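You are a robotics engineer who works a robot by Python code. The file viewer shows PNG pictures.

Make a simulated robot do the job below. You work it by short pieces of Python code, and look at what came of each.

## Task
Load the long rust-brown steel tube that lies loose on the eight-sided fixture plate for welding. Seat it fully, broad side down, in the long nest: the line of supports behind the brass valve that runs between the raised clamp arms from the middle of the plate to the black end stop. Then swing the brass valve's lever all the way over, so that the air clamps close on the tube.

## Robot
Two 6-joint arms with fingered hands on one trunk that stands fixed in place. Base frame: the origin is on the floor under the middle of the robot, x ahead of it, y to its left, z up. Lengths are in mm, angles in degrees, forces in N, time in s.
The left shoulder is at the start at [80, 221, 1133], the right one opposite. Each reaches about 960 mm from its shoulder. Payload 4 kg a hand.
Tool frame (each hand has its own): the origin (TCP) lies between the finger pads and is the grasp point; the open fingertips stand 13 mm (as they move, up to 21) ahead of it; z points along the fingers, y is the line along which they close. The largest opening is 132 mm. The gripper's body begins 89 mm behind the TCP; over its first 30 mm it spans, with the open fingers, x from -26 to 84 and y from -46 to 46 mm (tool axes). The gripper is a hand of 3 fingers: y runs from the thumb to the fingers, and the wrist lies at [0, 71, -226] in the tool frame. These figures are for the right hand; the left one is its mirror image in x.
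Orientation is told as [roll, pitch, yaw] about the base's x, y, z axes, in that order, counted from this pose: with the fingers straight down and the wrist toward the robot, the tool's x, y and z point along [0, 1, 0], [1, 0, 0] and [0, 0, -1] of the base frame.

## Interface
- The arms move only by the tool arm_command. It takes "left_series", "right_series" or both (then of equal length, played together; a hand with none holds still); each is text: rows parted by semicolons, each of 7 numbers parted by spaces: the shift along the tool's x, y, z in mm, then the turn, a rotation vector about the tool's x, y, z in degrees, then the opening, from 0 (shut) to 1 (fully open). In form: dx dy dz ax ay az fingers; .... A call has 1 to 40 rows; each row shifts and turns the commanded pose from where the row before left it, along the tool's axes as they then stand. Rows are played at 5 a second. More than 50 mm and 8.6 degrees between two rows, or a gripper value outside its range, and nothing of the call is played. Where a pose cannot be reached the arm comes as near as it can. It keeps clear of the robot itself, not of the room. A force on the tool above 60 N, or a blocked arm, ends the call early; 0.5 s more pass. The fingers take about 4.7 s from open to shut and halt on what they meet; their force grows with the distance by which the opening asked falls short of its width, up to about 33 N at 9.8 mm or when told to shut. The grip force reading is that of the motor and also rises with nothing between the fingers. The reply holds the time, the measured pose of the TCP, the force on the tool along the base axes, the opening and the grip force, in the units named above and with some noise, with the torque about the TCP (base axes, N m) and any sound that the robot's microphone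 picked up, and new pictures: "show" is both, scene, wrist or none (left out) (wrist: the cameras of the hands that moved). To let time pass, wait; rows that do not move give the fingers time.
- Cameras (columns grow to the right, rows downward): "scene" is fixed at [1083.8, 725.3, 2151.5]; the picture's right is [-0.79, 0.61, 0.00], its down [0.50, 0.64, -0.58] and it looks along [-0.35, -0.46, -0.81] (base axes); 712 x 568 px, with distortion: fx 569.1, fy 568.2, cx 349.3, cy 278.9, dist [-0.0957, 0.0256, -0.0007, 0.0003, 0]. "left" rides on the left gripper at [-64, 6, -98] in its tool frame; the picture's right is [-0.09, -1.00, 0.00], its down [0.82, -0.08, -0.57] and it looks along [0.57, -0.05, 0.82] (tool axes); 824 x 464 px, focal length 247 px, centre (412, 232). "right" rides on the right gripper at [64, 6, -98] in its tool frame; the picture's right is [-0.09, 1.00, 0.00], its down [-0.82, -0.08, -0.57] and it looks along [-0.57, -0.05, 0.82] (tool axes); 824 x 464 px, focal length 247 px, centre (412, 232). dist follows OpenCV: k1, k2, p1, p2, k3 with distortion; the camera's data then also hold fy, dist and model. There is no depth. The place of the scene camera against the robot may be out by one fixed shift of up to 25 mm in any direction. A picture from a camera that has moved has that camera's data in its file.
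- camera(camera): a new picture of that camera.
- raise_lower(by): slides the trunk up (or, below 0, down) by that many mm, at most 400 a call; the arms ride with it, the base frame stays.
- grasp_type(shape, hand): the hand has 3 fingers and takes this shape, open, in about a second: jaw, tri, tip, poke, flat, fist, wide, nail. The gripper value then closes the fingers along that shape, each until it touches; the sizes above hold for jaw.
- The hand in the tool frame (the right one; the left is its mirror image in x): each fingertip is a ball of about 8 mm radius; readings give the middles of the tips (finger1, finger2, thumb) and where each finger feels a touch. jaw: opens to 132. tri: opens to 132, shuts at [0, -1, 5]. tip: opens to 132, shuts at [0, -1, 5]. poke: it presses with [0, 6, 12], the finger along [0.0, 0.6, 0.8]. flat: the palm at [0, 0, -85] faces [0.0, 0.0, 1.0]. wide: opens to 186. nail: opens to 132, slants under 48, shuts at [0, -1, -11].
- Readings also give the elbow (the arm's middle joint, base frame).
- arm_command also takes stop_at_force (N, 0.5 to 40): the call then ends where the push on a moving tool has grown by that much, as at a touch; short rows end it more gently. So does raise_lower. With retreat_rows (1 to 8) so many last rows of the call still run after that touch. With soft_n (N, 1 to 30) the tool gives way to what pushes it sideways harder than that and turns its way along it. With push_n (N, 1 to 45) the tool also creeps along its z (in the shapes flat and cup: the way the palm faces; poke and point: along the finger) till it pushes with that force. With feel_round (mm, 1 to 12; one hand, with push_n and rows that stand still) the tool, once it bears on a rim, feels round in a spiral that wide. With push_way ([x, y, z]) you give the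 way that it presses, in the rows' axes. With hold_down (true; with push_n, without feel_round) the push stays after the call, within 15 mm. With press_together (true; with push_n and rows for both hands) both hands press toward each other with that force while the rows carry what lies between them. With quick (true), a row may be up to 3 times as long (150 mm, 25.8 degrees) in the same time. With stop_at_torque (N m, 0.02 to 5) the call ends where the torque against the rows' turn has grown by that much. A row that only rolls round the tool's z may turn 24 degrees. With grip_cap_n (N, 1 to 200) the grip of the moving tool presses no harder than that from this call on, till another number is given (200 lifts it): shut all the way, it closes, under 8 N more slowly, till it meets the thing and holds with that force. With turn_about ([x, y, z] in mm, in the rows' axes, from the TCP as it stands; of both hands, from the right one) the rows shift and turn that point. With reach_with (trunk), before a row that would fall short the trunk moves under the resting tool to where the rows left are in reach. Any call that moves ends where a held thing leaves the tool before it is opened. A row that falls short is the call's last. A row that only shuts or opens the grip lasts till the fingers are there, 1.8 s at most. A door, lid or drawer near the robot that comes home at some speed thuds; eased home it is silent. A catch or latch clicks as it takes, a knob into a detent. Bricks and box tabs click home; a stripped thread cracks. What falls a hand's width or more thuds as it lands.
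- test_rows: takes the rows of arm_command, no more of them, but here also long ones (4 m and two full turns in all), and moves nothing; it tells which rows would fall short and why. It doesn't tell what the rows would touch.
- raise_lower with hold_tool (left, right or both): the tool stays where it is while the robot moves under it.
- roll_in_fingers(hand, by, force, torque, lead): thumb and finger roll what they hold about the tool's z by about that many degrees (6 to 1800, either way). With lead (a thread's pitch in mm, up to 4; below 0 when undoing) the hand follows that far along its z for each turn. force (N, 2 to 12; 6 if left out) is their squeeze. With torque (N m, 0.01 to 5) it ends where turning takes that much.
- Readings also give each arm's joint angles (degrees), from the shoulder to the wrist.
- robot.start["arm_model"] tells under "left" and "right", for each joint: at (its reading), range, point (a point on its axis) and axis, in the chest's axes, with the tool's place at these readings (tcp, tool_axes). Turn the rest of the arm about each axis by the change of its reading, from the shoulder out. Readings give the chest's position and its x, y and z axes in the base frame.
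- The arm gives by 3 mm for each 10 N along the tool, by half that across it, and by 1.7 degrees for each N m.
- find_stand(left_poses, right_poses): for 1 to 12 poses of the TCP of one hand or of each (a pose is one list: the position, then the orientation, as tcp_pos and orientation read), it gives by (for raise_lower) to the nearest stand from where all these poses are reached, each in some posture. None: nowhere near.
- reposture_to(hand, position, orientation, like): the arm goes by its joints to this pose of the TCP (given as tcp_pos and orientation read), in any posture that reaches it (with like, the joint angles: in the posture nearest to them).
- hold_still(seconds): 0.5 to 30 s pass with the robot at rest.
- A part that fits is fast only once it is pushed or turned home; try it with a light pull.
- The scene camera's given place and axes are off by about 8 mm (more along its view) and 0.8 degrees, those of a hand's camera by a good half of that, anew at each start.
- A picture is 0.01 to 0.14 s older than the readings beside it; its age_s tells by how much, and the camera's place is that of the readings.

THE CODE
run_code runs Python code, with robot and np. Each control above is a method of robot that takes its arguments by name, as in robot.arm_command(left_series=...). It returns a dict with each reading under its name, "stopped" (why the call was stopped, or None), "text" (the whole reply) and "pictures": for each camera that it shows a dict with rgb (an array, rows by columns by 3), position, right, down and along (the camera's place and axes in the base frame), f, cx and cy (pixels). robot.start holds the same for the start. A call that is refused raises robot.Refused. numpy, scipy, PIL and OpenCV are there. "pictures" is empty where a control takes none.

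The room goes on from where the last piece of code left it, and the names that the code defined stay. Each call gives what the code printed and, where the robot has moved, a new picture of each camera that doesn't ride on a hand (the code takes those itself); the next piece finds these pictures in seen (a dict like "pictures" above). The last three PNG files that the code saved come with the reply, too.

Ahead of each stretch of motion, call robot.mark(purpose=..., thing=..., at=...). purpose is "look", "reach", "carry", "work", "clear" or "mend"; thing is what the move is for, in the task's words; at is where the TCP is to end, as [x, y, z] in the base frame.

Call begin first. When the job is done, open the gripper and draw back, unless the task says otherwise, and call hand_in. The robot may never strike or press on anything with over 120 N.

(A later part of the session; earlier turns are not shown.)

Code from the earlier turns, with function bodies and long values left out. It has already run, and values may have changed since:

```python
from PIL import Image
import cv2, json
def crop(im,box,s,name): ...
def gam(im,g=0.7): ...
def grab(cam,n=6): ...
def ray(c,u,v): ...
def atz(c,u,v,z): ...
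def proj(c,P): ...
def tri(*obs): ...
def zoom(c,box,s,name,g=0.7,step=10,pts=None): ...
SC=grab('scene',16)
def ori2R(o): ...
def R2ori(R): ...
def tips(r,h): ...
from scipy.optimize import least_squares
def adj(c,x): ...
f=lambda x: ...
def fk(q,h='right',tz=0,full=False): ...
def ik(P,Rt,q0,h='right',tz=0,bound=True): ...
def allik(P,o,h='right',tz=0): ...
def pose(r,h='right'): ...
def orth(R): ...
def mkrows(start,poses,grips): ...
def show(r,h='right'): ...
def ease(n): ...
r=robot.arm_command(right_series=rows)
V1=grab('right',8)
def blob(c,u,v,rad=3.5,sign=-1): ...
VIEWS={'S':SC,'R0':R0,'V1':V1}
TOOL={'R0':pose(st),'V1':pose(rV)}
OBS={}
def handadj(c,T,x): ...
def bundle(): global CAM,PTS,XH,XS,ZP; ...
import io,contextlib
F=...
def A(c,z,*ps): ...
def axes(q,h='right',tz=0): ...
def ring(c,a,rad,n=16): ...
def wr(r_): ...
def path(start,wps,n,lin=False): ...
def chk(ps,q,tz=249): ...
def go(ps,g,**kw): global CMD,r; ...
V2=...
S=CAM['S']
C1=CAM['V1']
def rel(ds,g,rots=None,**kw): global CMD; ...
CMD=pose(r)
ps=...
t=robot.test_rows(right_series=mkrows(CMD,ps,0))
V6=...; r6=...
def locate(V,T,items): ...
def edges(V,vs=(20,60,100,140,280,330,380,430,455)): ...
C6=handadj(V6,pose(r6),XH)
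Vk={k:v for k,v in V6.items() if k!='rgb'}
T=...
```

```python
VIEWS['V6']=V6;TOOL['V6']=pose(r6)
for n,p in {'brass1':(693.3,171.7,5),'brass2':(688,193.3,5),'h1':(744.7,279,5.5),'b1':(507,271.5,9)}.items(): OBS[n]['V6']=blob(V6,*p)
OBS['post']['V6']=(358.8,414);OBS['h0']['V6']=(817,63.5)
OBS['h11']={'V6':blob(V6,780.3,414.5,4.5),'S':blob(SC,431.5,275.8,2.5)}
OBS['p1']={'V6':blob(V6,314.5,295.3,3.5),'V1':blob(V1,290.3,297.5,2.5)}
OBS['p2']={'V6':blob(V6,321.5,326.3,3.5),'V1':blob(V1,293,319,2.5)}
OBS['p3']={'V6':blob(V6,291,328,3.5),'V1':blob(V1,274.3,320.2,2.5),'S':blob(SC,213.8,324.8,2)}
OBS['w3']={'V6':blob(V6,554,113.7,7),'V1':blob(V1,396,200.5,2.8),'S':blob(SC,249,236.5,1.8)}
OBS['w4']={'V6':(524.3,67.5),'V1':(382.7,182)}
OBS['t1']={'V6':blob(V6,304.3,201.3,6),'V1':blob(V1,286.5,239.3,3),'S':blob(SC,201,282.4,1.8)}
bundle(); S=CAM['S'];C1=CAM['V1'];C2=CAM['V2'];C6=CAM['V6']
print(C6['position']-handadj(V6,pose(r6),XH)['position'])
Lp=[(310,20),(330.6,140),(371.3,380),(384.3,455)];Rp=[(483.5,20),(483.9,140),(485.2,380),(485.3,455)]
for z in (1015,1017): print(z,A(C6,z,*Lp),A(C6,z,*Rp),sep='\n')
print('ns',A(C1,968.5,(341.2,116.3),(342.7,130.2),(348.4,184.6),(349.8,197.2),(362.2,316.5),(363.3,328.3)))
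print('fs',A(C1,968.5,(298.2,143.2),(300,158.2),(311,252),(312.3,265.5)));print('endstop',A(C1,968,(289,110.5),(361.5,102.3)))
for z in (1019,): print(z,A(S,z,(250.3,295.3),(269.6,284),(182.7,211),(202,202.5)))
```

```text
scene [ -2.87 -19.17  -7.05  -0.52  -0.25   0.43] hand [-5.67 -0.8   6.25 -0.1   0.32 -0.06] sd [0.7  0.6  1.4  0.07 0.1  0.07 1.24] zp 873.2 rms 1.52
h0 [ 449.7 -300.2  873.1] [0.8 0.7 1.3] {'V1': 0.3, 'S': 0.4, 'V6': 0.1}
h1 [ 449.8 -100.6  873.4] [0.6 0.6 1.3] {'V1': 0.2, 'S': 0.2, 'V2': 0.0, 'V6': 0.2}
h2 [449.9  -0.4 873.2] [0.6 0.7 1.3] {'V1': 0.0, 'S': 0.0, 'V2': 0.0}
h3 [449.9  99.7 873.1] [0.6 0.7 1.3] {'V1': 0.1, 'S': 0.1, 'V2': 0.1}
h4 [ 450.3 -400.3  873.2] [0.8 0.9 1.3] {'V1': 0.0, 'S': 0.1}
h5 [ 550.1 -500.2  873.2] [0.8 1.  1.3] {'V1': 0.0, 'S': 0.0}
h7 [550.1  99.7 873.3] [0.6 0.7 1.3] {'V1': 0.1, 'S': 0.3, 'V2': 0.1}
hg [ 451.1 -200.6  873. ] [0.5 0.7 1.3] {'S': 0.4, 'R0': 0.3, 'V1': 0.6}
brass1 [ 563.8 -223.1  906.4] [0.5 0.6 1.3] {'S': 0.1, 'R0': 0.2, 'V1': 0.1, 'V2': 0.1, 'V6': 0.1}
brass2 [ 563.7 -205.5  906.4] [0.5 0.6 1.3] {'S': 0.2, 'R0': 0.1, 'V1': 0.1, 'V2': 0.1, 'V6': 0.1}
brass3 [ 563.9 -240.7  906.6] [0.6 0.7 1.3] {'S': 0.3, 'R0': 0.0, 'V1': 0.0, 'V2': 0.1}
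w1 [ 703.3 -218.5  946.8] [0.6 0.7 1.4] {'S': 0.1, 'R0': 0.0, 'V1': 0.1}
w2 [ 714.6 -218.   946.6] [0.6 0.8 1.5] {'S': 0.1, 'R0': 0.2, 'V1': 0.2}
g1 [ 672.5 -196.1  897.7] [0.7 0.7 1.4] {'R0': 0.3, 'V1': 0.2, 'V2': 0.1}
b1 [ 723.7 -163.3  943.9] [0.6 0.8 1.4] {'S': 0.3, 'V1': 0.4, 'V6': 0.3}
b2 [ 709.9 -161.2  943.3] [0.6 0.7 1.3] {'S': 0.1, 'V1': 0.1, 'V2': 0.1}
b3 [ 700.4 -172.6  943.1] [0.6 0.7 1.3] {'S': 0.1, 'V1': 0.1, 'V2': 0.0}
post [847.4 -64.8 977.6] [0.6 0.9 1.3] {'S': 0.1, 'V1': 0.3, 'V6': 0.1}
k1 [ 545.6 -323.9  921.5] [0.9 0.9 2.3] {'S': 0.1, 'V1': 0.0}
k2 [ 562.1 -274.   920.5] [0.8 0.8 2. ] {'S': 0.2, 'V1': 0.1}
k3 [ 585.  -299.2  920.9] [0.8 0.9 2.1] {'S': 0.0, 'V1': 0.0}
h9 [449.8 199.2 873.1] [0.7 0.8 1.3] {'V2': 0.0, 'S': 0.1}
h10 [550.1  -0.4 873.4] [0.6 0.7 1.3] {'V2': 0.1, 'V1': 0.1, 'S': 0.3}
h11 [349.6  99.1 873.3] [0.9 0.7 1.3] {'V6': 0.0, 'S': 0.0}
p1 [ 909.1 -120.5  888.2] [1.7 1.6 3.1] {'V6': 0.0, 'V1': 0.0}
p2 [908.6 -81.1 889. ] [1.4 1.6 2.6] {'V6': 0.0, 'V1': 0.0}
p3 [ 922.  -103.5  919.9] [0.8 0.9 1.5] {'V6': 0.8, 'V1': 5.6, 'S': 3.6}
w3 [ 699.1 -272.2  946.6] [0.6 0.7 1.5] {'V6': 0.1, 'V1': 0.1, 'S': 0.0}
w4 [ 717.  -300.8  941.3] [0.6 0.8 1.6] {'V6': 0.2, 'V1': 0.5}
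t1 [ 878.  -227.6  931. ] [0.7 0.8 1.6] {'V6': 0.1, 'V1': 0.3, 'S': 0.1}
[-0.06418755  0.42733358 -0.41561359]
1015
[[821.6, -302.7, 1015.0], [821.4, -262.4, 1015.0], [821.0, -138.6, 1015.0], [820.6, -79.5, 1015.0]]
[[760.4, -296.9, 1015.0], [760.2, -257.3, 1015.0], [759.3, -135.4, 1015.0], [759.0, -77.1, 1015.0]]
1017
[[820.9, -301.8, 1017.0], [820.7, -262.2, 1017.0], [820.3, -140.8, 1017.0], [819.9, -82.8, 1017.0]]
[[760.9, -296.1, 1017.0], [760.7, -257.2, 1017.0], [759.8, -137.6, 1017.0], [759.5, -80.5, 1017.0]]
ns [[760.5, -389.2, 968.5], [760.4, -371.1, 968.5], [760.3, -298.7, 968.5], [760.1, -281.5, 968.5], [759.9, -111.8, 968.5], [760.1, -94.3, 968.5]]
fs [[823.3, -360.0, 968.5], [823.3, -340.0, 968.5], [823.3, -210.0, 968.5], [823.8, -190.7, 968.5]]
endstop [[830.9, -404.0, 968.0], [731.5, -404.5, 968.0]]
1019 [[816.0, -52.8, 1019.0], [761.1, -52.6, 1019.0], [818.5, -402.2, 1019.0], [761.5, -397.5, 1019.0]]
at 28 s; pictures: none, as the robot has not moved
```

```python
OBS['p3'].pop('S')
b=io.StringIO()
with contextlib.redirect_stdout(b): bundle()
print(b.getvalue().split('\n')[0]); S=CAM['S'];C1=CAM['V1'];C2=CAM['V2'];C6=CAM['V6']
print(C6['position']-handadj(V6,pose(r6),XH)['position'])
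for z in (1017,1018.5): print(z,(np.array(A(C6,z,*Lp))+A(C6,z,*Rp))/2,(np.array(A(C6,z,*Lp))-A(C6,z,*Rp))[:,0],sep='\n')
print('ns',A(C1,968.5,(341.2,116.3),(342.7,130.2),(348.4,184.6),(349.8,197.2),(362.2,316.5),(363.3,328.3)))
print('fs',A(C1,968.5,(298.2,143.2),(300,158.2),(311,252),(312.3,265.5)));print('endstop',A(C1,968,(289,110.5),(361.5,102.3)))
for n in list(F)[:6]: print(n,tri((S,*F[n][0]),(C1,*F[n][1])))
print('pink',tri((S,209.5,269.5),(C1,298,238.7)),A(C6,959.5,(320.5,200),(332,189.5)))
for z in (1020,): print(z,A(S,z,(250.3,295.3),(269.6,284),(182.7,211),(202,202.5)))
```

```text
scene [ -2.99 -18.24  -7.7   -0.56  -0.24   0.45] hand [-5.45 -0.98  5.92 -0.11  0.31 -0.05] sd [0.69 0.6  1.39 0.07 0.1  0.07 1.23] zp 873.6 rms 0.45
[ 0.05676725  0.33499957 -0.43654149]
1017
[[ 791.1  -299.3  1017.  ]
 [ 791.   -259.95 1017.  ]
 [ 790.45 -139.05 1017.  ]
 [ 790.2   -81.3  1017.  ]]
[60.2 60.2 60.7 60.6]
1018.5
[[ 791.05 -298.65 1018.5 ]
 [ 790.9  -259.85 1018.5 ]
 [ 790.4  -140.65 1018.5 ]
 [ 790.15  -83.8  1018.5 ]]
[59.3 59.4 59.8 59.7]
ns [[760.8, -389.2, 968.5], [760.7, -371.1, 968.5], [760.5, -298.6, 968.5], [760.4, -281.4, 968.5], [760.2, -111.5, 968.5], [760.3, -93.9, 968.5]]
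fs [[823.7, -360.0, 968.5], [823.7, -339.9, 968.5], [823.7, -209.8, 968.5], [824.1, -190.4, 968.5]]
endstop [[831.3, -404.1, 968.0], [731.8, -404.6, 968.0]]
sup3 far +y (array([820.3, -89.2, 954.5]), [0.4, 0.4])
sup3 far -y (array([ 819.8, -114.9,  953.2]), [0.2, 0.2])
sup4 far +y (array([820.1,  -3.4, 953.5]), [0.4, 0.4])
sup4 far -y (array([819.9, -28.9, 952.3]), [0.0, 0.0])
sup2 far +y (array([ 820.4, -277.6,  952.8]), [0.5, 0.5])
sup2 far -y (array([ 819.7, -304.3,  951.7]), [0.2, 0.2])
pink (array([ 844.9, -229.2,  959.1]), [0.2, 0.2]) [[853.5, -231.4, 959.5], [844.7, -237.6, 959.5]]
1020 [[816.2, -51.9, 1020.0], [761.4, -51.7, 1020.0], [818.8, -401.2, 1020.0], [761.8, -396.5, 1020.0]]
at 28 s; pictures: none, as the robot has not moved
```

```python
robot.mark(purpose='carry',thing='long rust-brown steel tube into the long nest',at=[792.3,-228,975])
rel([[1.3,3,-8],[0,0,-8],[0,0,-4],[0,0,-3],[0,0,-3],[0,0,-3],[0,0,-3],[0,0,-3]],0,rots=[[0,0,-0.25]]+[[0,0,0]]*7,stop_at_force=5); r7=r
S7=grab('scene',8); zoom(S7,(160,170,320,330),8,'b.png')
```

```text
stopped stopped in row 8 (right hand): the force on the tool changed by as much as was asked; the commanded pose now lies on the row's line, as far along as the tool got t 30.9
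   right_tcp_pos [790.6, -221.0, 987.3]
   right_orientation [18.3, -0.5, 179.7]
   right_ft_force [1.3, 0.5, -10.4]
   right_moment [-0.11, 0.09, -0.03]
   right_finger_gap 54.1
   right_grasp_force 33.0
   right_shape jaw
   right_fingertips [[12.8, 34.7, 4.5], [-12.6, 34.4, 5.0], [0.2, -36.0, 3.5]]
   right_touch [[11.9, 29.8, 5.3], [-12.8, 28.8, 4.8], [-0.3, -31.2, 2.8]]
   right_joint angles [-6.2, 46.8, 0.0, 58.1, 160.3, 66.3, 1.4]
   right_elbow [377.1, -190.3, 1155.4]
   right joints allow a turn about the tool's z of [60.0, 0.0]
   chest position [7.0, 1.1, 1382.5]
at 31 s; pictures: scene, b.png
```

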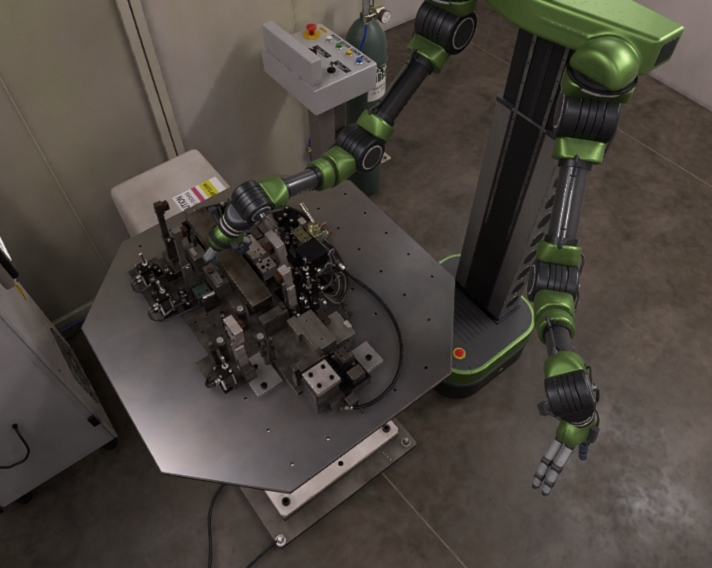

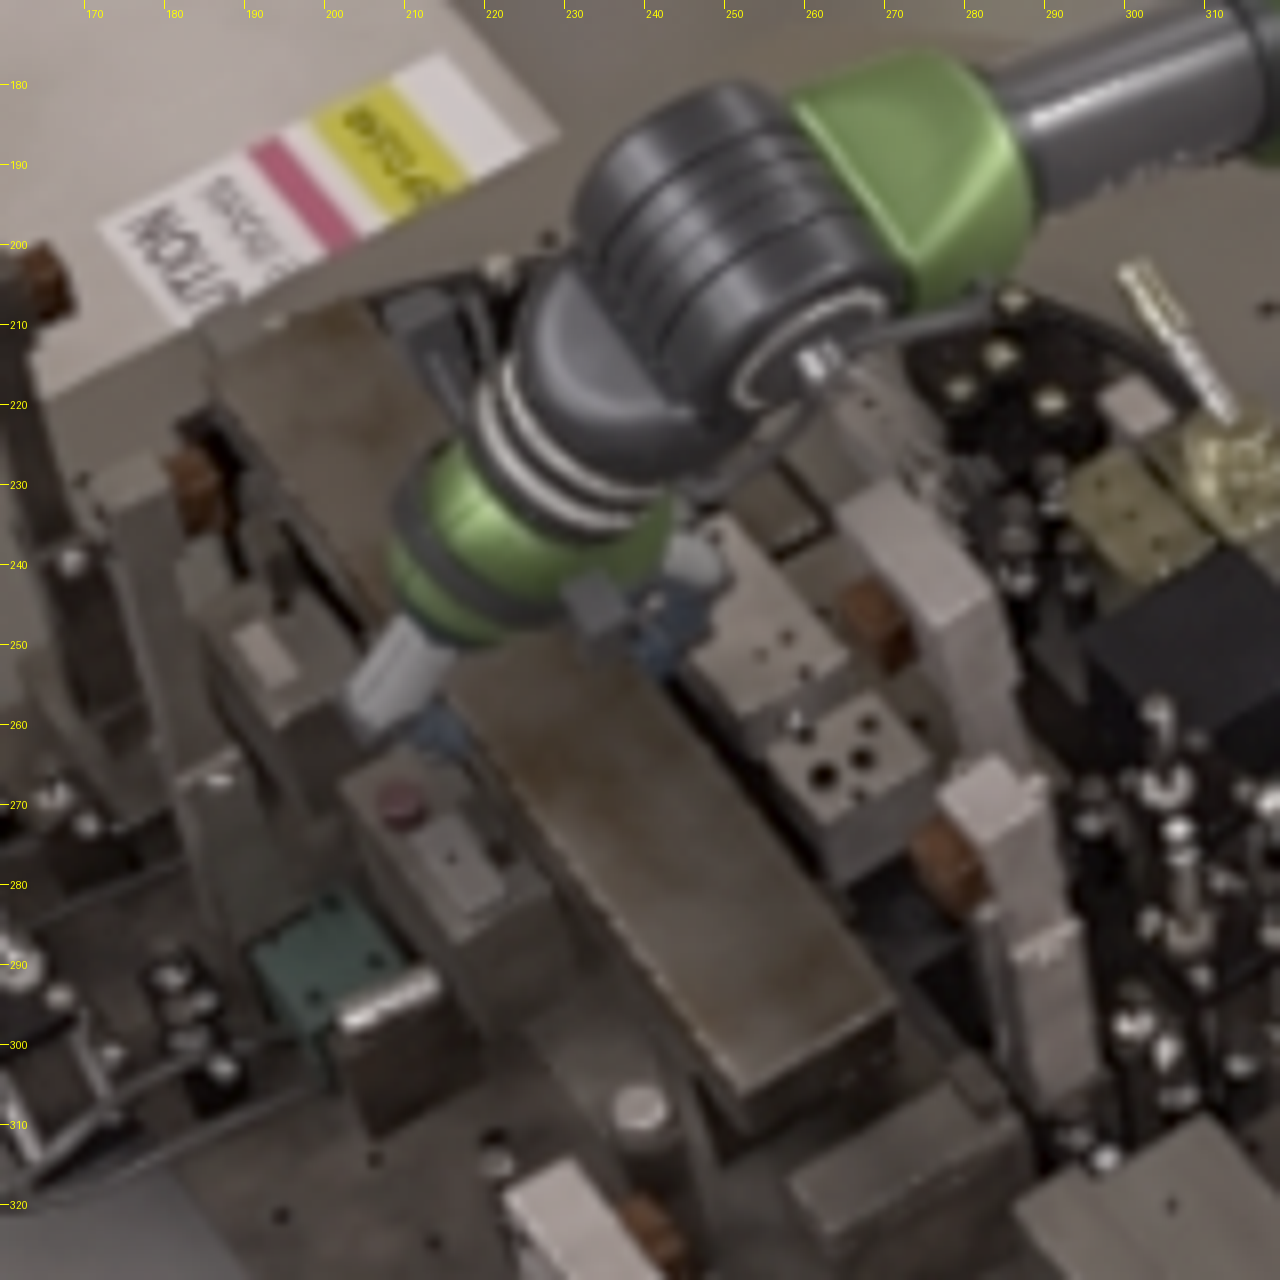

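```python
def locate(V,T,items):
    C=handadj(V,T,XH); P=np.array([PTS[n] for n,_ in items]); U0=proj(C,P)
    U=np.array([blob(V,*u,rad) if np.isscalar(rad) else rad for u,(n,rad) in zip(U0,items)])
    s=least_squares(lambda x:np.r_[((proj(adj(C,x),P)-U)/0.4).ravel(),x[:3]/0.7,x[3:]/0.15],np.zeros(6),loss='soft_l1')
    print('cam corr',s.x.round(2),'res',np.linalg.norm(proj(adj(C,s.x),P)-U,axis=1).round(1)); return adj(C,s.x)
V7=grab('right',8)
C7=locate(V7,pose(r7),[('brass1',5.5),('brass2',5.5),('h1',6),('p1',4),('p2',4),('p3',4),('w3',8),('t1',7)])
edges(V7); zoom(C7,(0,0,824,464),2,'a.png',step=50,g=0.8,pts=np.array([PTS[n] for n in PTS]))
```

```text
cam corr [ 0.04  0.33  1.65  0.02 -0.02 -0.01] res [0.2 0.1 0.1 0.1 0.1 0.1 0.  0.2]
20 307 [ 40  89  91  96 106 118 132 135 136 137 137 138 138 139] 478 [44 46 50 55 59 45 45 50 59 22  0  1]
60 314 [ 43  99 100  97 103 114 123 127 125 123 124 126 128 130] 478 [44 47 51 57 63 45 42 45 28 19 20 27]
100 320 [ 30  24  52 116 108 103 108 117 124 127 128 130 130 130] 478 [45 47 50 54 57 41 40 38 21  3  1  4]
140 327 [ 60  34  28  64 107 103 102 110 118 116 117 119 120 121] 478 [41 46 52 57 37 36 38 16 10  6  3  6]
280 351 [80 18 35 72 79 44 44 50 55 63 73 75 78 79] 478 [67 68 70 41 35 33 29 29 31 29 27 27]
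330 359 [40 40 40 42 44 46 39 39 54 59 68 80 85 89] 478 [60 58 41 41 48 48 47 47 46 47 48 47]
380 367 [ 6  5  5  4  4  2  1 22 45 52 69 77 85 91] 478 [72 46 37 41 44 45 47 47 47 48 46 47]
430 376 [17 16 15 14 13 11 10 11 26 45 75 77 79 83] 478 [74 50 41 25 23 26 21 41 87 94 91 89]
455 380 [11 10 10 10 10 10 10 11 18 41 53 80 81 81] 478 [80 63 41  9  4  6  7  8  3 33 87 96]
at 31 s; pictures: a.png
```

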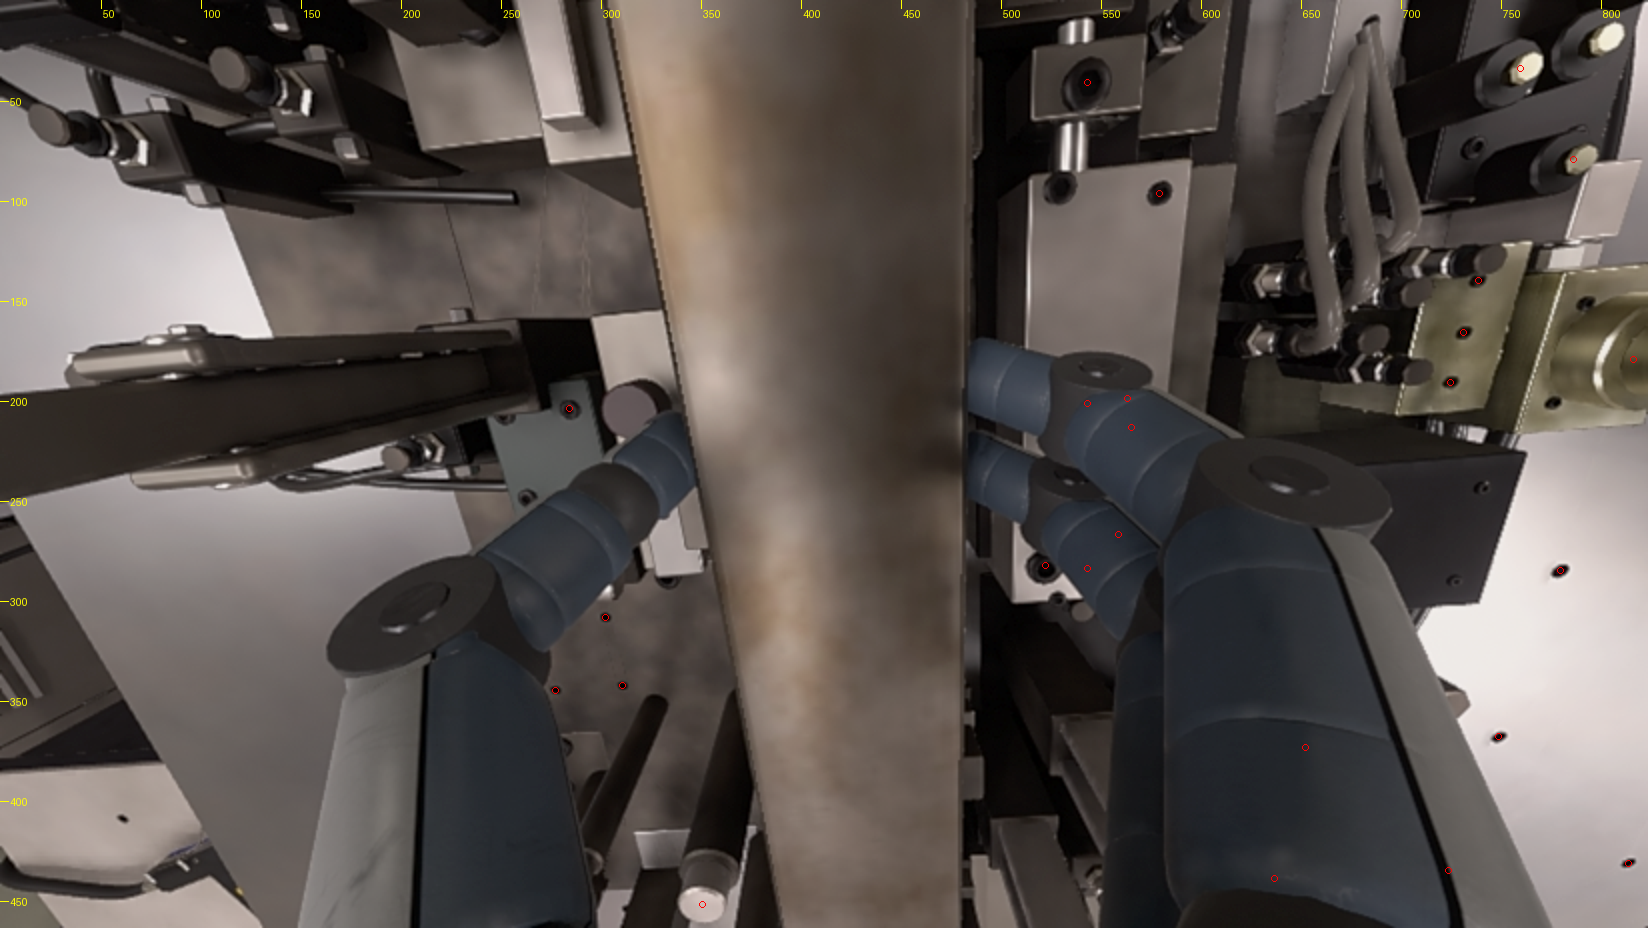

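```python
def fit_tube(C,Lp,Rp,w=60.1):
    # silhouette lines (about 3 mm under the top): x0,z0 at y=-230, slopes
    def f(x):
        res=[]
        for pts,s_ in ((Lp,1),(Rp,-1)):
            a=np.array([x[0]+s_*w/2,-230,x[1]]);d=np.array([x[2],1,x[3]])
            for p in pts:
                o,rr=ray(C,*p);n=np.cross(d,rr);res.append((a-o)@n/np.linalg.norm(n))
        return res
    s=least_squares(f,[792,990,0,0]);x=s.x
    print('x',x[0].round(1),'z',x[1].round(1),'yaw',-np.degrees(x[2]).round(2),'tilt',np.degrees(x[3]).round(2),np.round(s.fun,2))
    for y in (-400,-380,-290,-230,-100,-50): print('  y',y,'xc',(x[0]+x[2]*(y+230)).round(1),'bottom',(x[1]+x[3]*(y+230)-26.4).round(1))
fit_tube(C6,Lp,Rp)
fit_tube(C7,[(305.6,20),(327.6,140),(373.9,380),(384,430),(388.2,455)],[(484.8,20),(484.5,140),(480.7,430),(480.5,455)])
for z in (984,988,992,1000,1004): print(z,A(S,z,(252.3,306.5),(271,295.3),(186,215.5),(205,207)))
zoom(V7,(450,0,520,120),9,'a.png',g=0.5);zoom(V7,(450,340,520,464),9,'b.png',g=0.5)
```

```text
x 790.8 z 1017.4 yaw 0.25 tilt 0.23 [ 0.01 -0.04  0.07 -0.04 -0.01  0.04 -0.07  0.05]
  y -400 xc 791.6 bottom 990.3
  y -380 xc 791.5 bottom 990.4
  y -290 xc 791.1 bottom 990.7
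  y -230 xc 790.8 bottom 991.0
  y -100 xc 790.3 bottom 991.5
  y -50 xc 790.0 bottom 991.7
x 791.0 z 990.5 yaw -0.31 tilt -3.47 [-0.15  0.18  0.07 -0.23  0.12  0.16 -0.19  0.04 -0.  ]
  y -400 xc 790.1 bottom 974.4
  y -380 xc 790.2 bottom 973.2
  y -290 xc 790.7 bottom 967.8
  y -230 xc 791.0 bottom 964.1
  y -100 xc 791.7 bottom 956.2
  y -50 xc 792.0 bottom 953.2
984 [[821.2, -44.9, 984.0], [766.9, -44.9, 984.0], [810.8, -415.6, 984.0], [753.2, -411.1, 984.0]]
988 [[822.1, -42.3, 988.0], [767.9, -42.3, 988.0], [811.8, -411.8, 988.0], [754.3, -407.3, 988.0]]
992 [[823.0, -39.7, 992.0], [769.0, -39.7, 992.0], [812.7, -407.9, 992.0], [755.5, -403.4, 992.0]]
1000 [[824.8, -34.5, 1000.0], [771.2, -34.5, 1000.0], [814.6, -400.1, 1000.0], [757.7, -395.7, 1000.0]]
1004 [[825.7, -31.9, 1004.0], [772.3, -31.9, 1004.0], [815.5, -396.3, 1004.0], [758.8, -391.9, 1004.0]]
at 31 s; pictures: a.png, b.png
```

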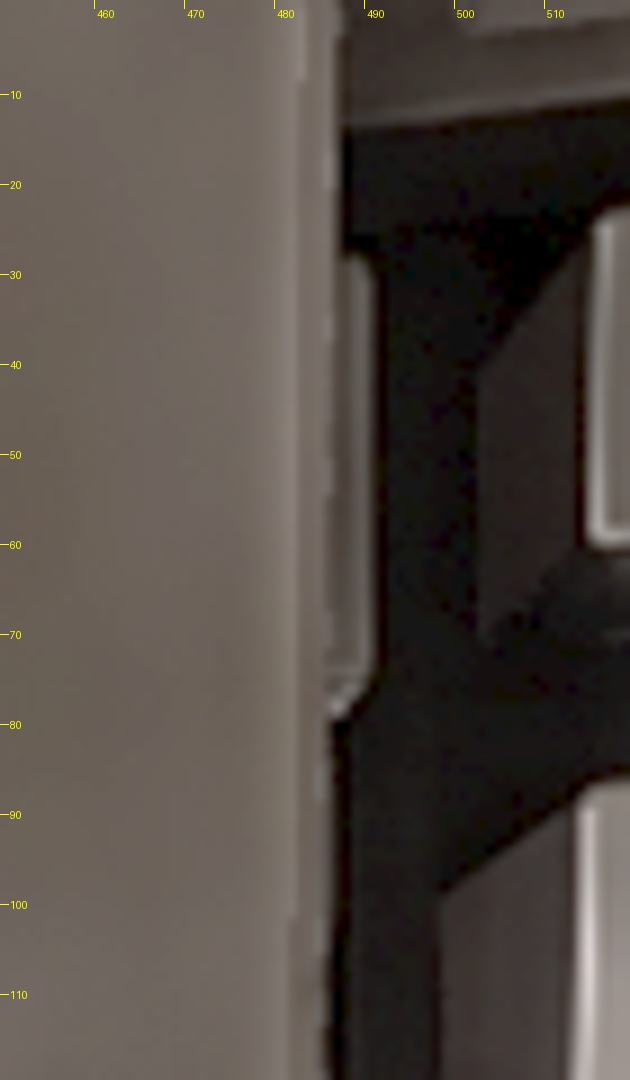

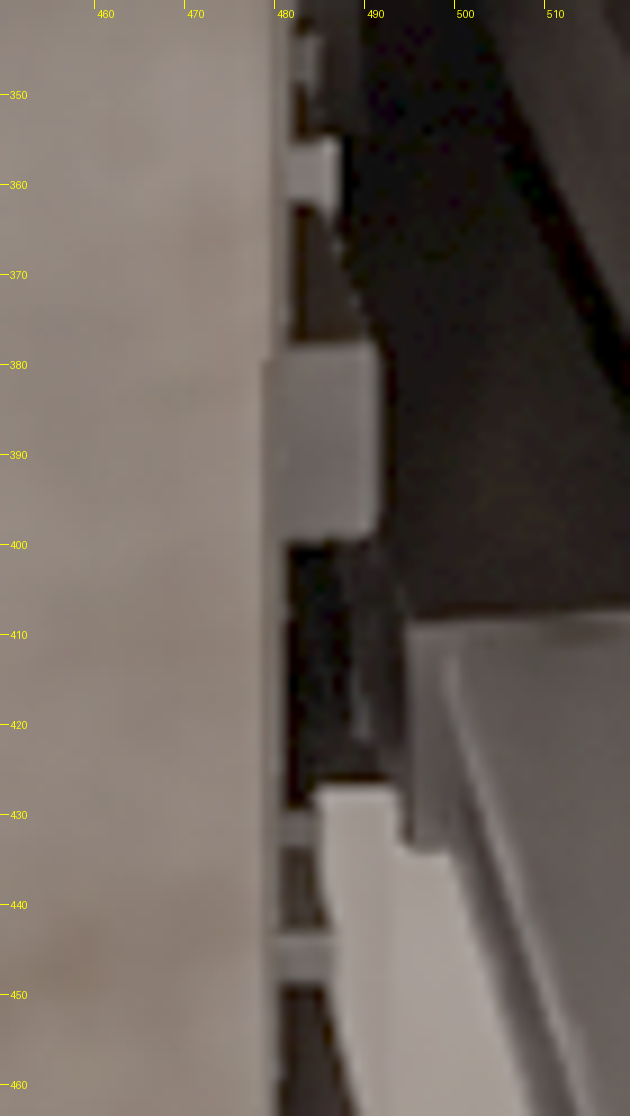

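```python
print(tri((C7,490.9,27.5),(C1,355,184.3)),tri((C7,490.7,79),(C1,356.3,197)))
print(tri((C7,491.9,377.5),(C1,368.5,316.2)),tri((C7,491.5,399.5),(C1,369.3,328)))
print(A(C7,968.5,(490.9,30),(490.7,75),(491.9,378),(491.5,399)))
G=V1['rgb'].astype(float).mean(2)
for v,u in ((123,338),(191,345),(322,359)): print(v,u,G[v,u:u+17].astype(int))
for v,u in ((151,288),(259,301)): print(v,u,G[v,u:u+23].astype(int))
zoom(V7,(290,180,380,310),9,'a.png',g=0.6)
I=np.hstack([cv2.resize(gam(V1['rgb'][v-15:v+15,u-15:u+15]),None,fx=12,fy=12,interpolation=cv2.INTER_CUBIC) for u,v in ((346,123),(353,191),(366,321),(298,152),(310,258))]);Image.fromarray(I).save('b.png')
```

```text
(array([ 751.5, -298.4,  968.7]), [0.2, 0.2]) (array([ 751.4, -280.4,  967.4]), [0.6, 0.6])
(array([ 751.1, -111.3,  968.6]), [0.1, 0.1]) (array([751.5, -94.1, 969.4]), [0.2, 0.2])
[[751.5, -297.8, 968.5], [751.6, -281.1, 968.5], [751.1, -110.7, 968.5], [751.4, -93.2, 968.5]]
123 338 [107 107 109 109  69  52  53  53  51  51  47  22  24  63  89  42  15]
191 345 [140 140 140 139  86  63  63  63  62  61  53  21  17  35  41  28  15]
322 359 [124 125 125 102  62  58  60  59  59  60  25  11  32  54  30  18  26]
151 288 [  6  15  21  45 101 131 131 127 125 127 131  77  20   8  11  10  11  11  13  27  33  16  30]
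259 301 [179 104  94 152 126 142 145 143 140 142 139  79  25  16  19  17  27  62  79  81  46  39  39]
at 31 s; pictures: a.png, b.png
```

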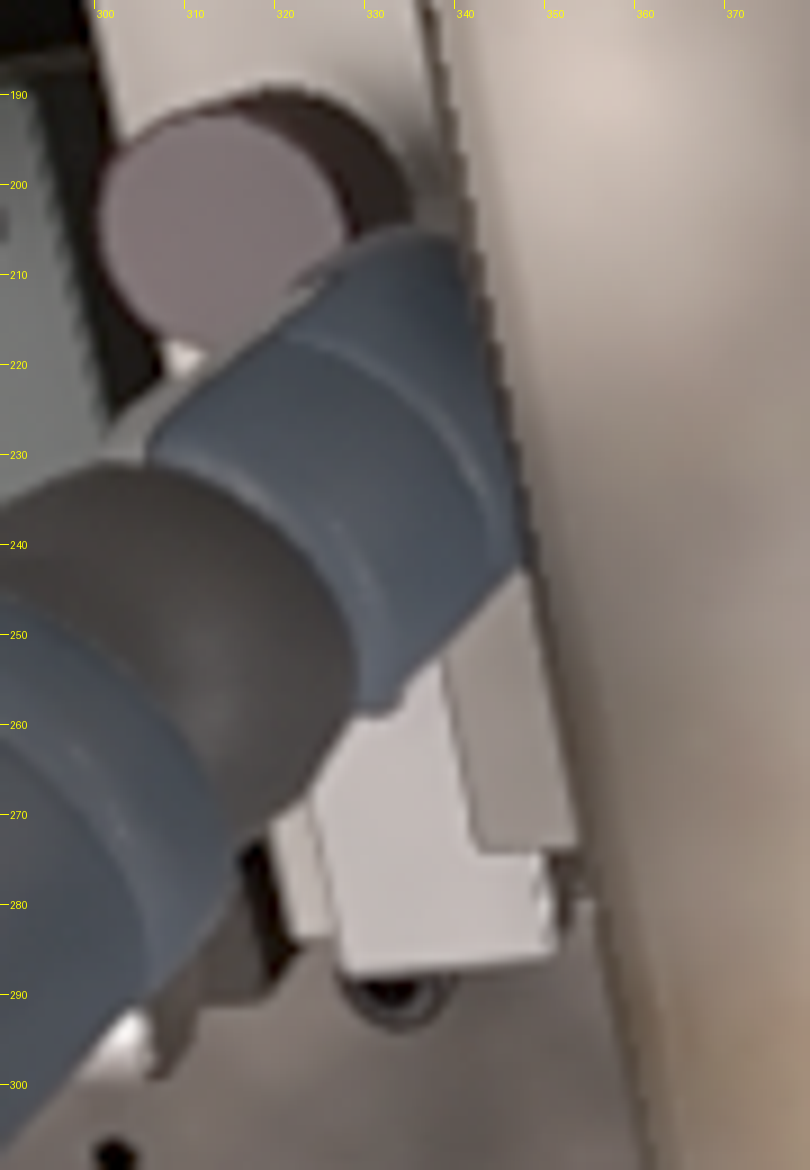

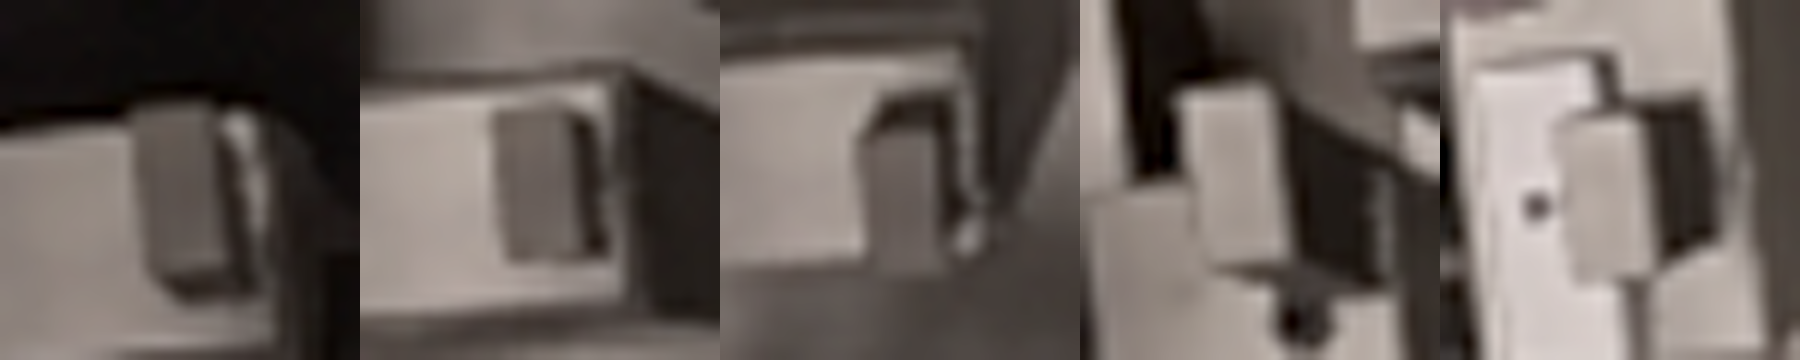

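```python
rel([[2.0,-1,0.5],[0,0,-2],[0,0,-2]],0,rots=[[0,0,0.3],[0,0,0],[0,0,0]],stop_at_force=6); r8=r
V8=grab('right',8)
ITEMS=[('brass1',5.5),('brass2',5.5),('h1',6),('p1',4),('p2',4),('p3',4),('w3',8),('t1',7)]
C8=locate(V8,pose(r8),ITEMS)
def edges(V,vs=(20,60,100,140,380,430,455)):
    G=V['rgb'].astype(float).mean(2)
    for v in vs:
        u=int(310+v*0.168); print(v,u-9,G[v,u-9:u+8].astype(int),478,G[v,478:490].astype(int))
edges(V8); zoom(C8,(200,0,624,464),3,'a.png',step=20,g=0.7)
```

```text
stopped None t 31.9
   right_tcp_pos [792.4, -223.5, 982.1]
   right_orientation [18.1, -0.1, -180.0]
   right_ft_force [-0.8, -0.1, -12.8]
   right_moment [-0.07, 0.02, 0.0]
   right_finger_gap 54.1
   right_grasp_force 32.8
   right_shape jaw
   right_fingertips [[12.8, 34.7, 4.5], [-12.6, 34.4, 5.0], [0.2, -36.0, 3.5]]
   right_touch [[12.3, 29.1, 5.0], [-10.8, 29.6, 4.9], [-0.6, -31.0, 2.8]]
   right_joint angles [-6.0, 46.7, 0.0, 57.7, 160.6, 65.2, 1.3]
   right_elbow [374.2, -190.0, 1154.4]
   right joints allow a turn about the tool's z of [60.0, 0.0]
   chest position [7.3, 0.6, 1382.6]
cam corr [ 0.08  0.2   1.24  0.06  0.03 -0.03] res [0.1 0.1 0.1 0.1 0.1 0.1 0.1 0.2]
20 304 [ 68  73  74  44  21  35  76  76  80  87  94 103 112 112 112 112 112] 478 [53 56 64 70 47 47 51 17  0  1  2  2]
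60 311 [106 112 117  97  38  36  87  89  90  97 107 117 119 118 116 116 118] 478 [50 55 62 70 49 47 45 19 12 14 14 14]
100 317 [ 31  32  32  32  32  26  26  61 104 101 102 111 121 125 126 127 128] 478 [48 52 56 41 40 41 33 15 13 14 16 21]
140 324 [ 53  54  55  57  59  40  25  49 111 106 104 113 122 119 119 121 122] 478 [43 47 51 35 36 39 37 10  1  2  2  3]
380 364 [ 11  11   9   8   7   6   6   4  10  32  39  67  73  84  97 101 103] 478 [87 84 76 45 41 13  1  4  4  4  5  5]
430 373 [10 31 21 16 17 15 14 13 14 30 47 77 82 89 97 97 96] 478 [72 72 71 44 37 11  3  5  6  5  0  0]
455 377 [13 13 12 11 10  9  9  8  5 20 53 57 72 75 78 78 79] 478 [71 74 75 47 32 13 10 10 11 11 14 38]
at 32 s; pictures: scene, a.png
```

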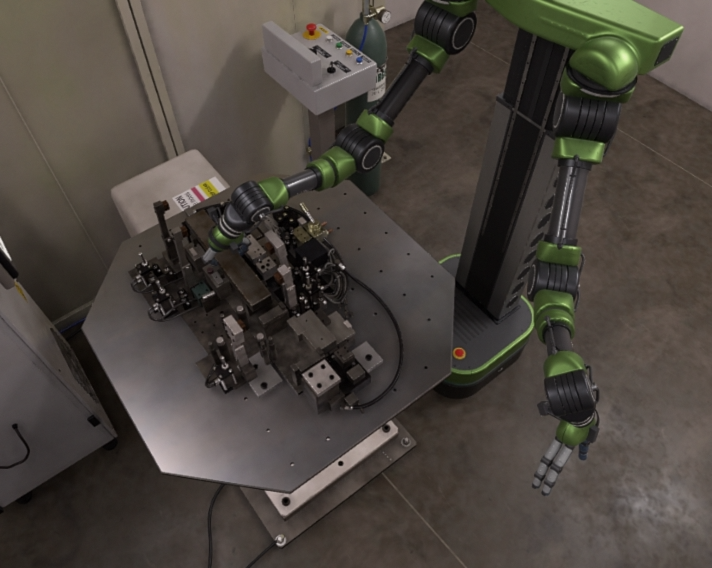

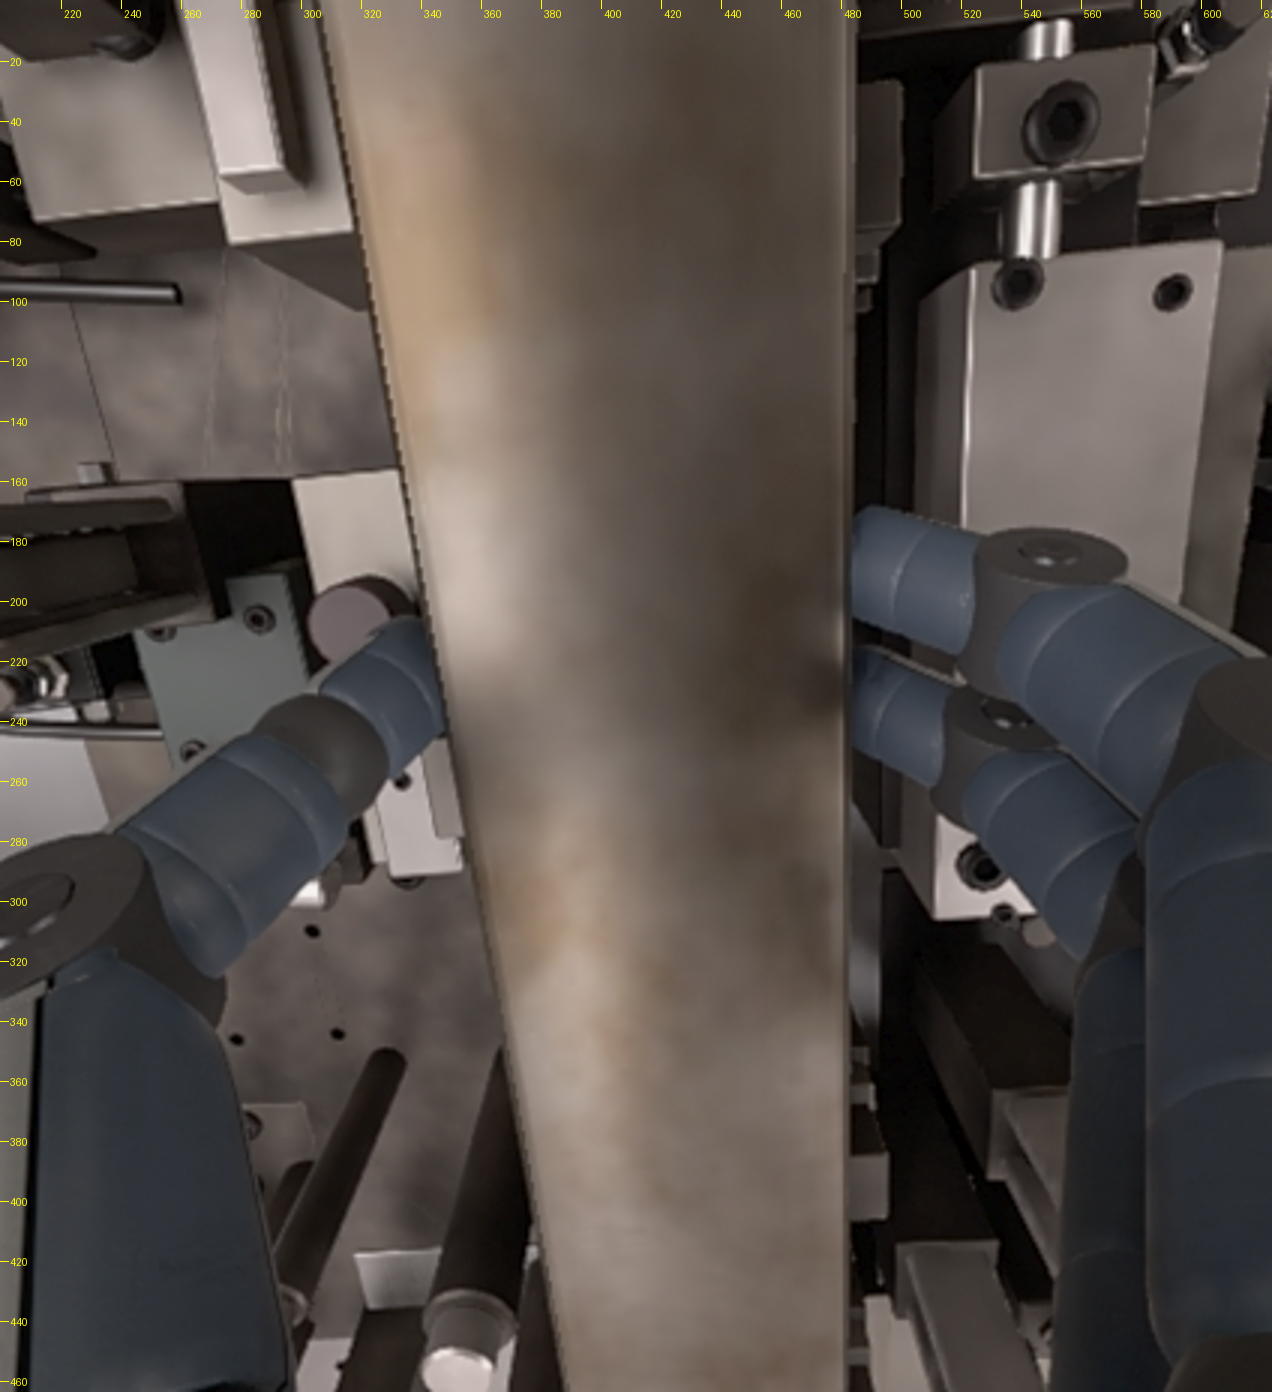

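```python
fit_tube(C8,[(307.2,20),(328.9,140),(372.6,380),(381.9,430),(386,455)],[(484.8,20),(484.6,140),(482.6,380),(482.6,430),(482.5,455)])
rel([[0,0,-2]]*6,0,stop_at_force=8); r9=r
V9=grab('right',8); C9=locate(V9,pose(r9),ITEMS); edges(V9)
S9=grab('scene',10); zoom(S9,(160,190,300,330),9,'b.png')
```

```text
x 793.2 z 986.9 yaw -0.08 tilt -1.78 [-0.01  0.03 -0.01 -0.14  0.12  0.06 -0.12  0.13 -0.02 -0.05]
  y -400 xc 793.0 bottom 965.8
  y -380 xc 793.0 bottom 965.2
  y -290 xc 793.1 bottom 962.4
  y -230 xc 793.2 bottom 960.5
  y -100 xc 793.4 bottom 956.5
  y -50 xc 793.4 bottom 954.9
stopped stopped in row 6 (right hand): the force on the tool changed by as much as was asked; the commanded pose now lies on the row's line, as far along as the tool got t 33.8
   right_tcp_pos [793.2, -223.6, 977.7]
   right_orientation [17.9, -0.2, -180.0]
   right_ft_force [-1.4, -0.7, -10.0]
   right_moment [0.02, 0.09, 0.03]
   right_finger_gap 53.9
   right_grasp_force 33.2
   right_shape jaw
   right_fingertips [[12.8, 34.7, 4.5], [-12.6, 34.4, 5.0], [0.2, -36.0, 3.5]]
   right_touch [[12.1, 29.3, 4.7], [-11.9, 29.6, 4.2], [-0.3, -31.4, 3.0]]
   right_joint angles [-6.0, 46.8, 0.0, 56.4, 160.5, 64.3, 1.7]
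   right_elbow [376.4, -189.3, 1153.2]
   right joints allow a turn about the tool's z of [60.0, 0.0]
   chest position [5.3, 2.4, 1382.3]
cam corr [ 1.07 -1.41  0.44 -0.05 -0.01  0.07] res [0.1 0.1 0.1 0.  0.2 0.5 0.1 0.1]
20 304 [93 95 95 97 97 69 29 33 68 69 71 75 81 86 94 94 92] 478 [56 61 44 42 45 34 12  7 11 12 13 15]
60 311 [136 136 136 139 142  80  23  33  76  77  81  90  99 107 105 102 102] 478 [56 62 43 41 43 39 17 11 13 14 14 16]
100 317 [ 33  34  34  35  36  37  29  20  45 100  96  96 103 114 119 121 122] 478 [53 60 66 44 42 50 23 18 19 17 15 15]
140 324 [ 55  56  57  57  58  58  33  28  67 111 107 109 117 119 120 123 124] 478 [43 46 49 37 38 36 13  3  4  4  4  4]
380 364 [ 11  11  10   9   8   6   9  27  40  64  72  82  98 108 111 112 113] 478 [ 99 106 105  95  51  39  32   7   2   4   4   4]
430 373 [  8  21  18  14  12  10  19  46  48  79  88  98 106 108 109 110 111] 478 [68 69 71 72 71 45 37 11  3  4  0  1]
455 377 [12 12 11  9  8  5 12 38 50 71 76 81 87 88 89 89 89] 478 [63 64 67 72 74 49 43 21 17 19 19 19]
at 34 s; pictures: scene, b.png
```

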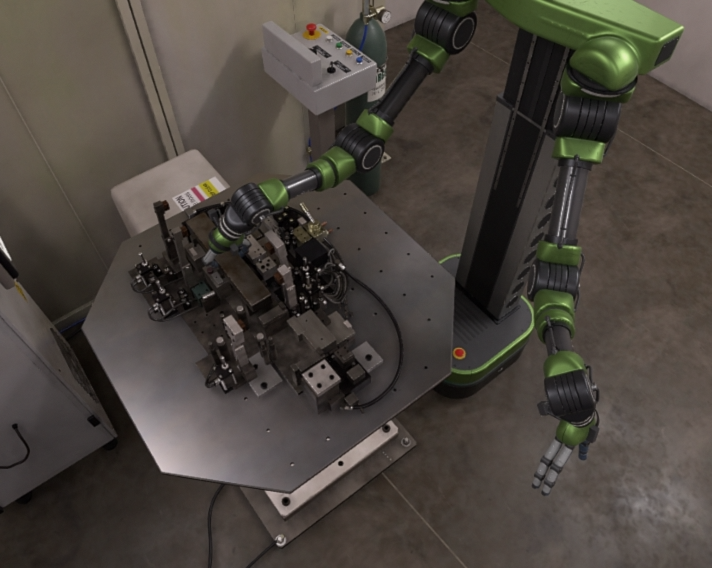

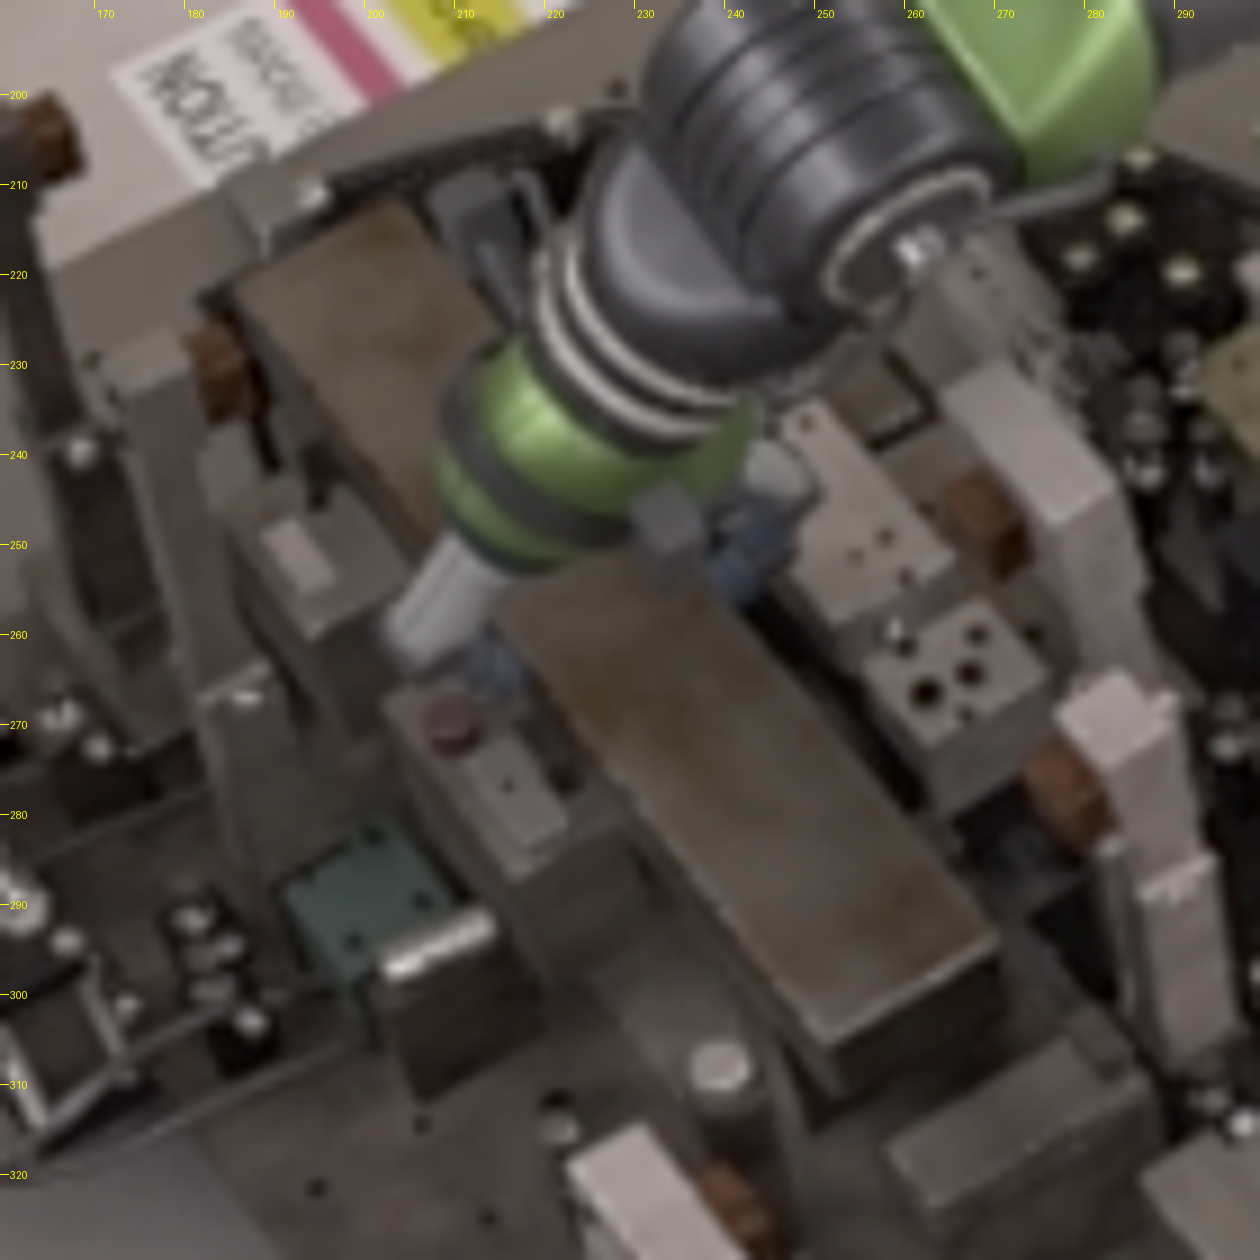

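```python
fit_tube(C9,[(309.1,20),(329.6,140),(370.9,380),(379.2,430),(383.5,455)],[(483.3,20),(483.8,140),(484.4,380),(484.6,430),(484.7,455)])
for z in (984,986): print(z,A(S,z,(251.3,305.5),(270.3,294),(185.3,221.5),(204,211.5)))
robot.mark(purpose='carry',thing='long rust-brown steel tube against the black end stop',at=[792.5,-228,977])
rel([[-0.5,-1.5,0]]+[[0,-1.2,0]]*8,0,stop_at_force=7); r10=r
V10=grab('right',8); C10=locate(V10,pose(r10),ITEMS); edges(V10)
S10=grab('scene',10); zoom(S10,(160,190,300,330),9,'b.png')
```

```text
x 793.5 z 981.1 yaw -0.06 tilt 0.12 [ 0.01  0.02 -0.09  0.04  0.03  0.02 -0.03  0.02  0.   -0.01]
  y -400 xc 793.3 bottom 954.3
  y -380 xc 793.3 bottom 954.4
  y -290 xc 793.4 bottom 954.6
  y -230 xc 793.5 bottom 954.7
  y -100 xc 793.6 bottom 955.0
  y -50 xc 793.7 bottom 955.1
984 [[821.6, -48.8, 984.0], [766.1, -49.3, 984.0], [822.8, -396.8, 984.0], [763.7, -397.7, 984.0]]
986 [[822.1, -47.5, 986.0], [766.7, -48.0, 986.0], [823.2, -394.9, 986.0], [764.2, -395.8, 986.0]]
stopped stopped in row 9 (right hand): the force on the tool changed by as much as was asked; the commanded pose now lies on the row's line, as far along as the tool got t 36.0
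   right_tcp_pos [791.3, -227.1, 976.9]
   right_orientation [17.8, -0.1, -180.0]
   right_ft_force [1.1, 5.0, -11.5]
   right_moment [0.0, 0.09, 0.0]
   right_finger_gap 53.5
   right_grasp_force 33.1
   right_shape jaw
   right_fingertips [[12.8, 34.7, 4.5], [-12.6, 34.4, 5.0], [0.1, -37.3, 2.9]]
   right_touch [[12.1, 29.4, 5.2], [-11.7, 28.9, 4.6], [-0.4, -31.4, 2.9]]
   right_joint angles [-5.5, 46.3, 0.0, 57.5, 161.1, 64.6, 1.0]
   right_elbow [375.5, -192.7, 1150.2]
   right joints allow a turn about the tool's z of [60.0, 0.0]
   chest position [7.6, 2.1, 1384.0]
cam corr [ 0.37 -0.2   1.85 -0.02 -0.02  0.04] res [0.  0.2 0.1 0.1 0.4 1.1 0.1 0.2]
20 304 [89 89 89 91 92 42 21 32 66 68 70 75 80 90 89 88 87] 478 [56 62 44 42 44 32  6  1  2  2  2  1]
60 311 [126 126 125 130 134  58  12  32  73  77  81  90  98 101  99  98  98] 478 [57 64 44 41 43 24 11 12 12 13 13 15]
100 317 [ 34  34  34  34  36  33  23  22  56  96  95  95 105 115 117 119 121] 478 [53 59 40 38 40 40 29 27 28 29 31 35]
140 324 [ 58  60  60  60  62  58  29  53 118 116 107 112 122 121 123 125 127] 478 [42 46 47 36 37 38 11  1  2  2  2  2]
380 364 [ 10  10   9   8   7   5   8  25  38  64  70  80  95 106 108 109 110] 478 [94 99 96 87 47 39 23  5  5  7  6  8]
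430 373 [  6  22  17  11  11   9  17  40  46  77  86  96 103 106 107 108 108] 478 [67 70 73 72 48 48 34  6  0  0  1  0]
455 377 [13 12 10  8  7  4 13 42 51 69 73 79 85 87 87 87 87] 478 [62 64 67 70 72 64 53 22 14 15 22 61]
at 36 s; pictures: scene, b.png
```

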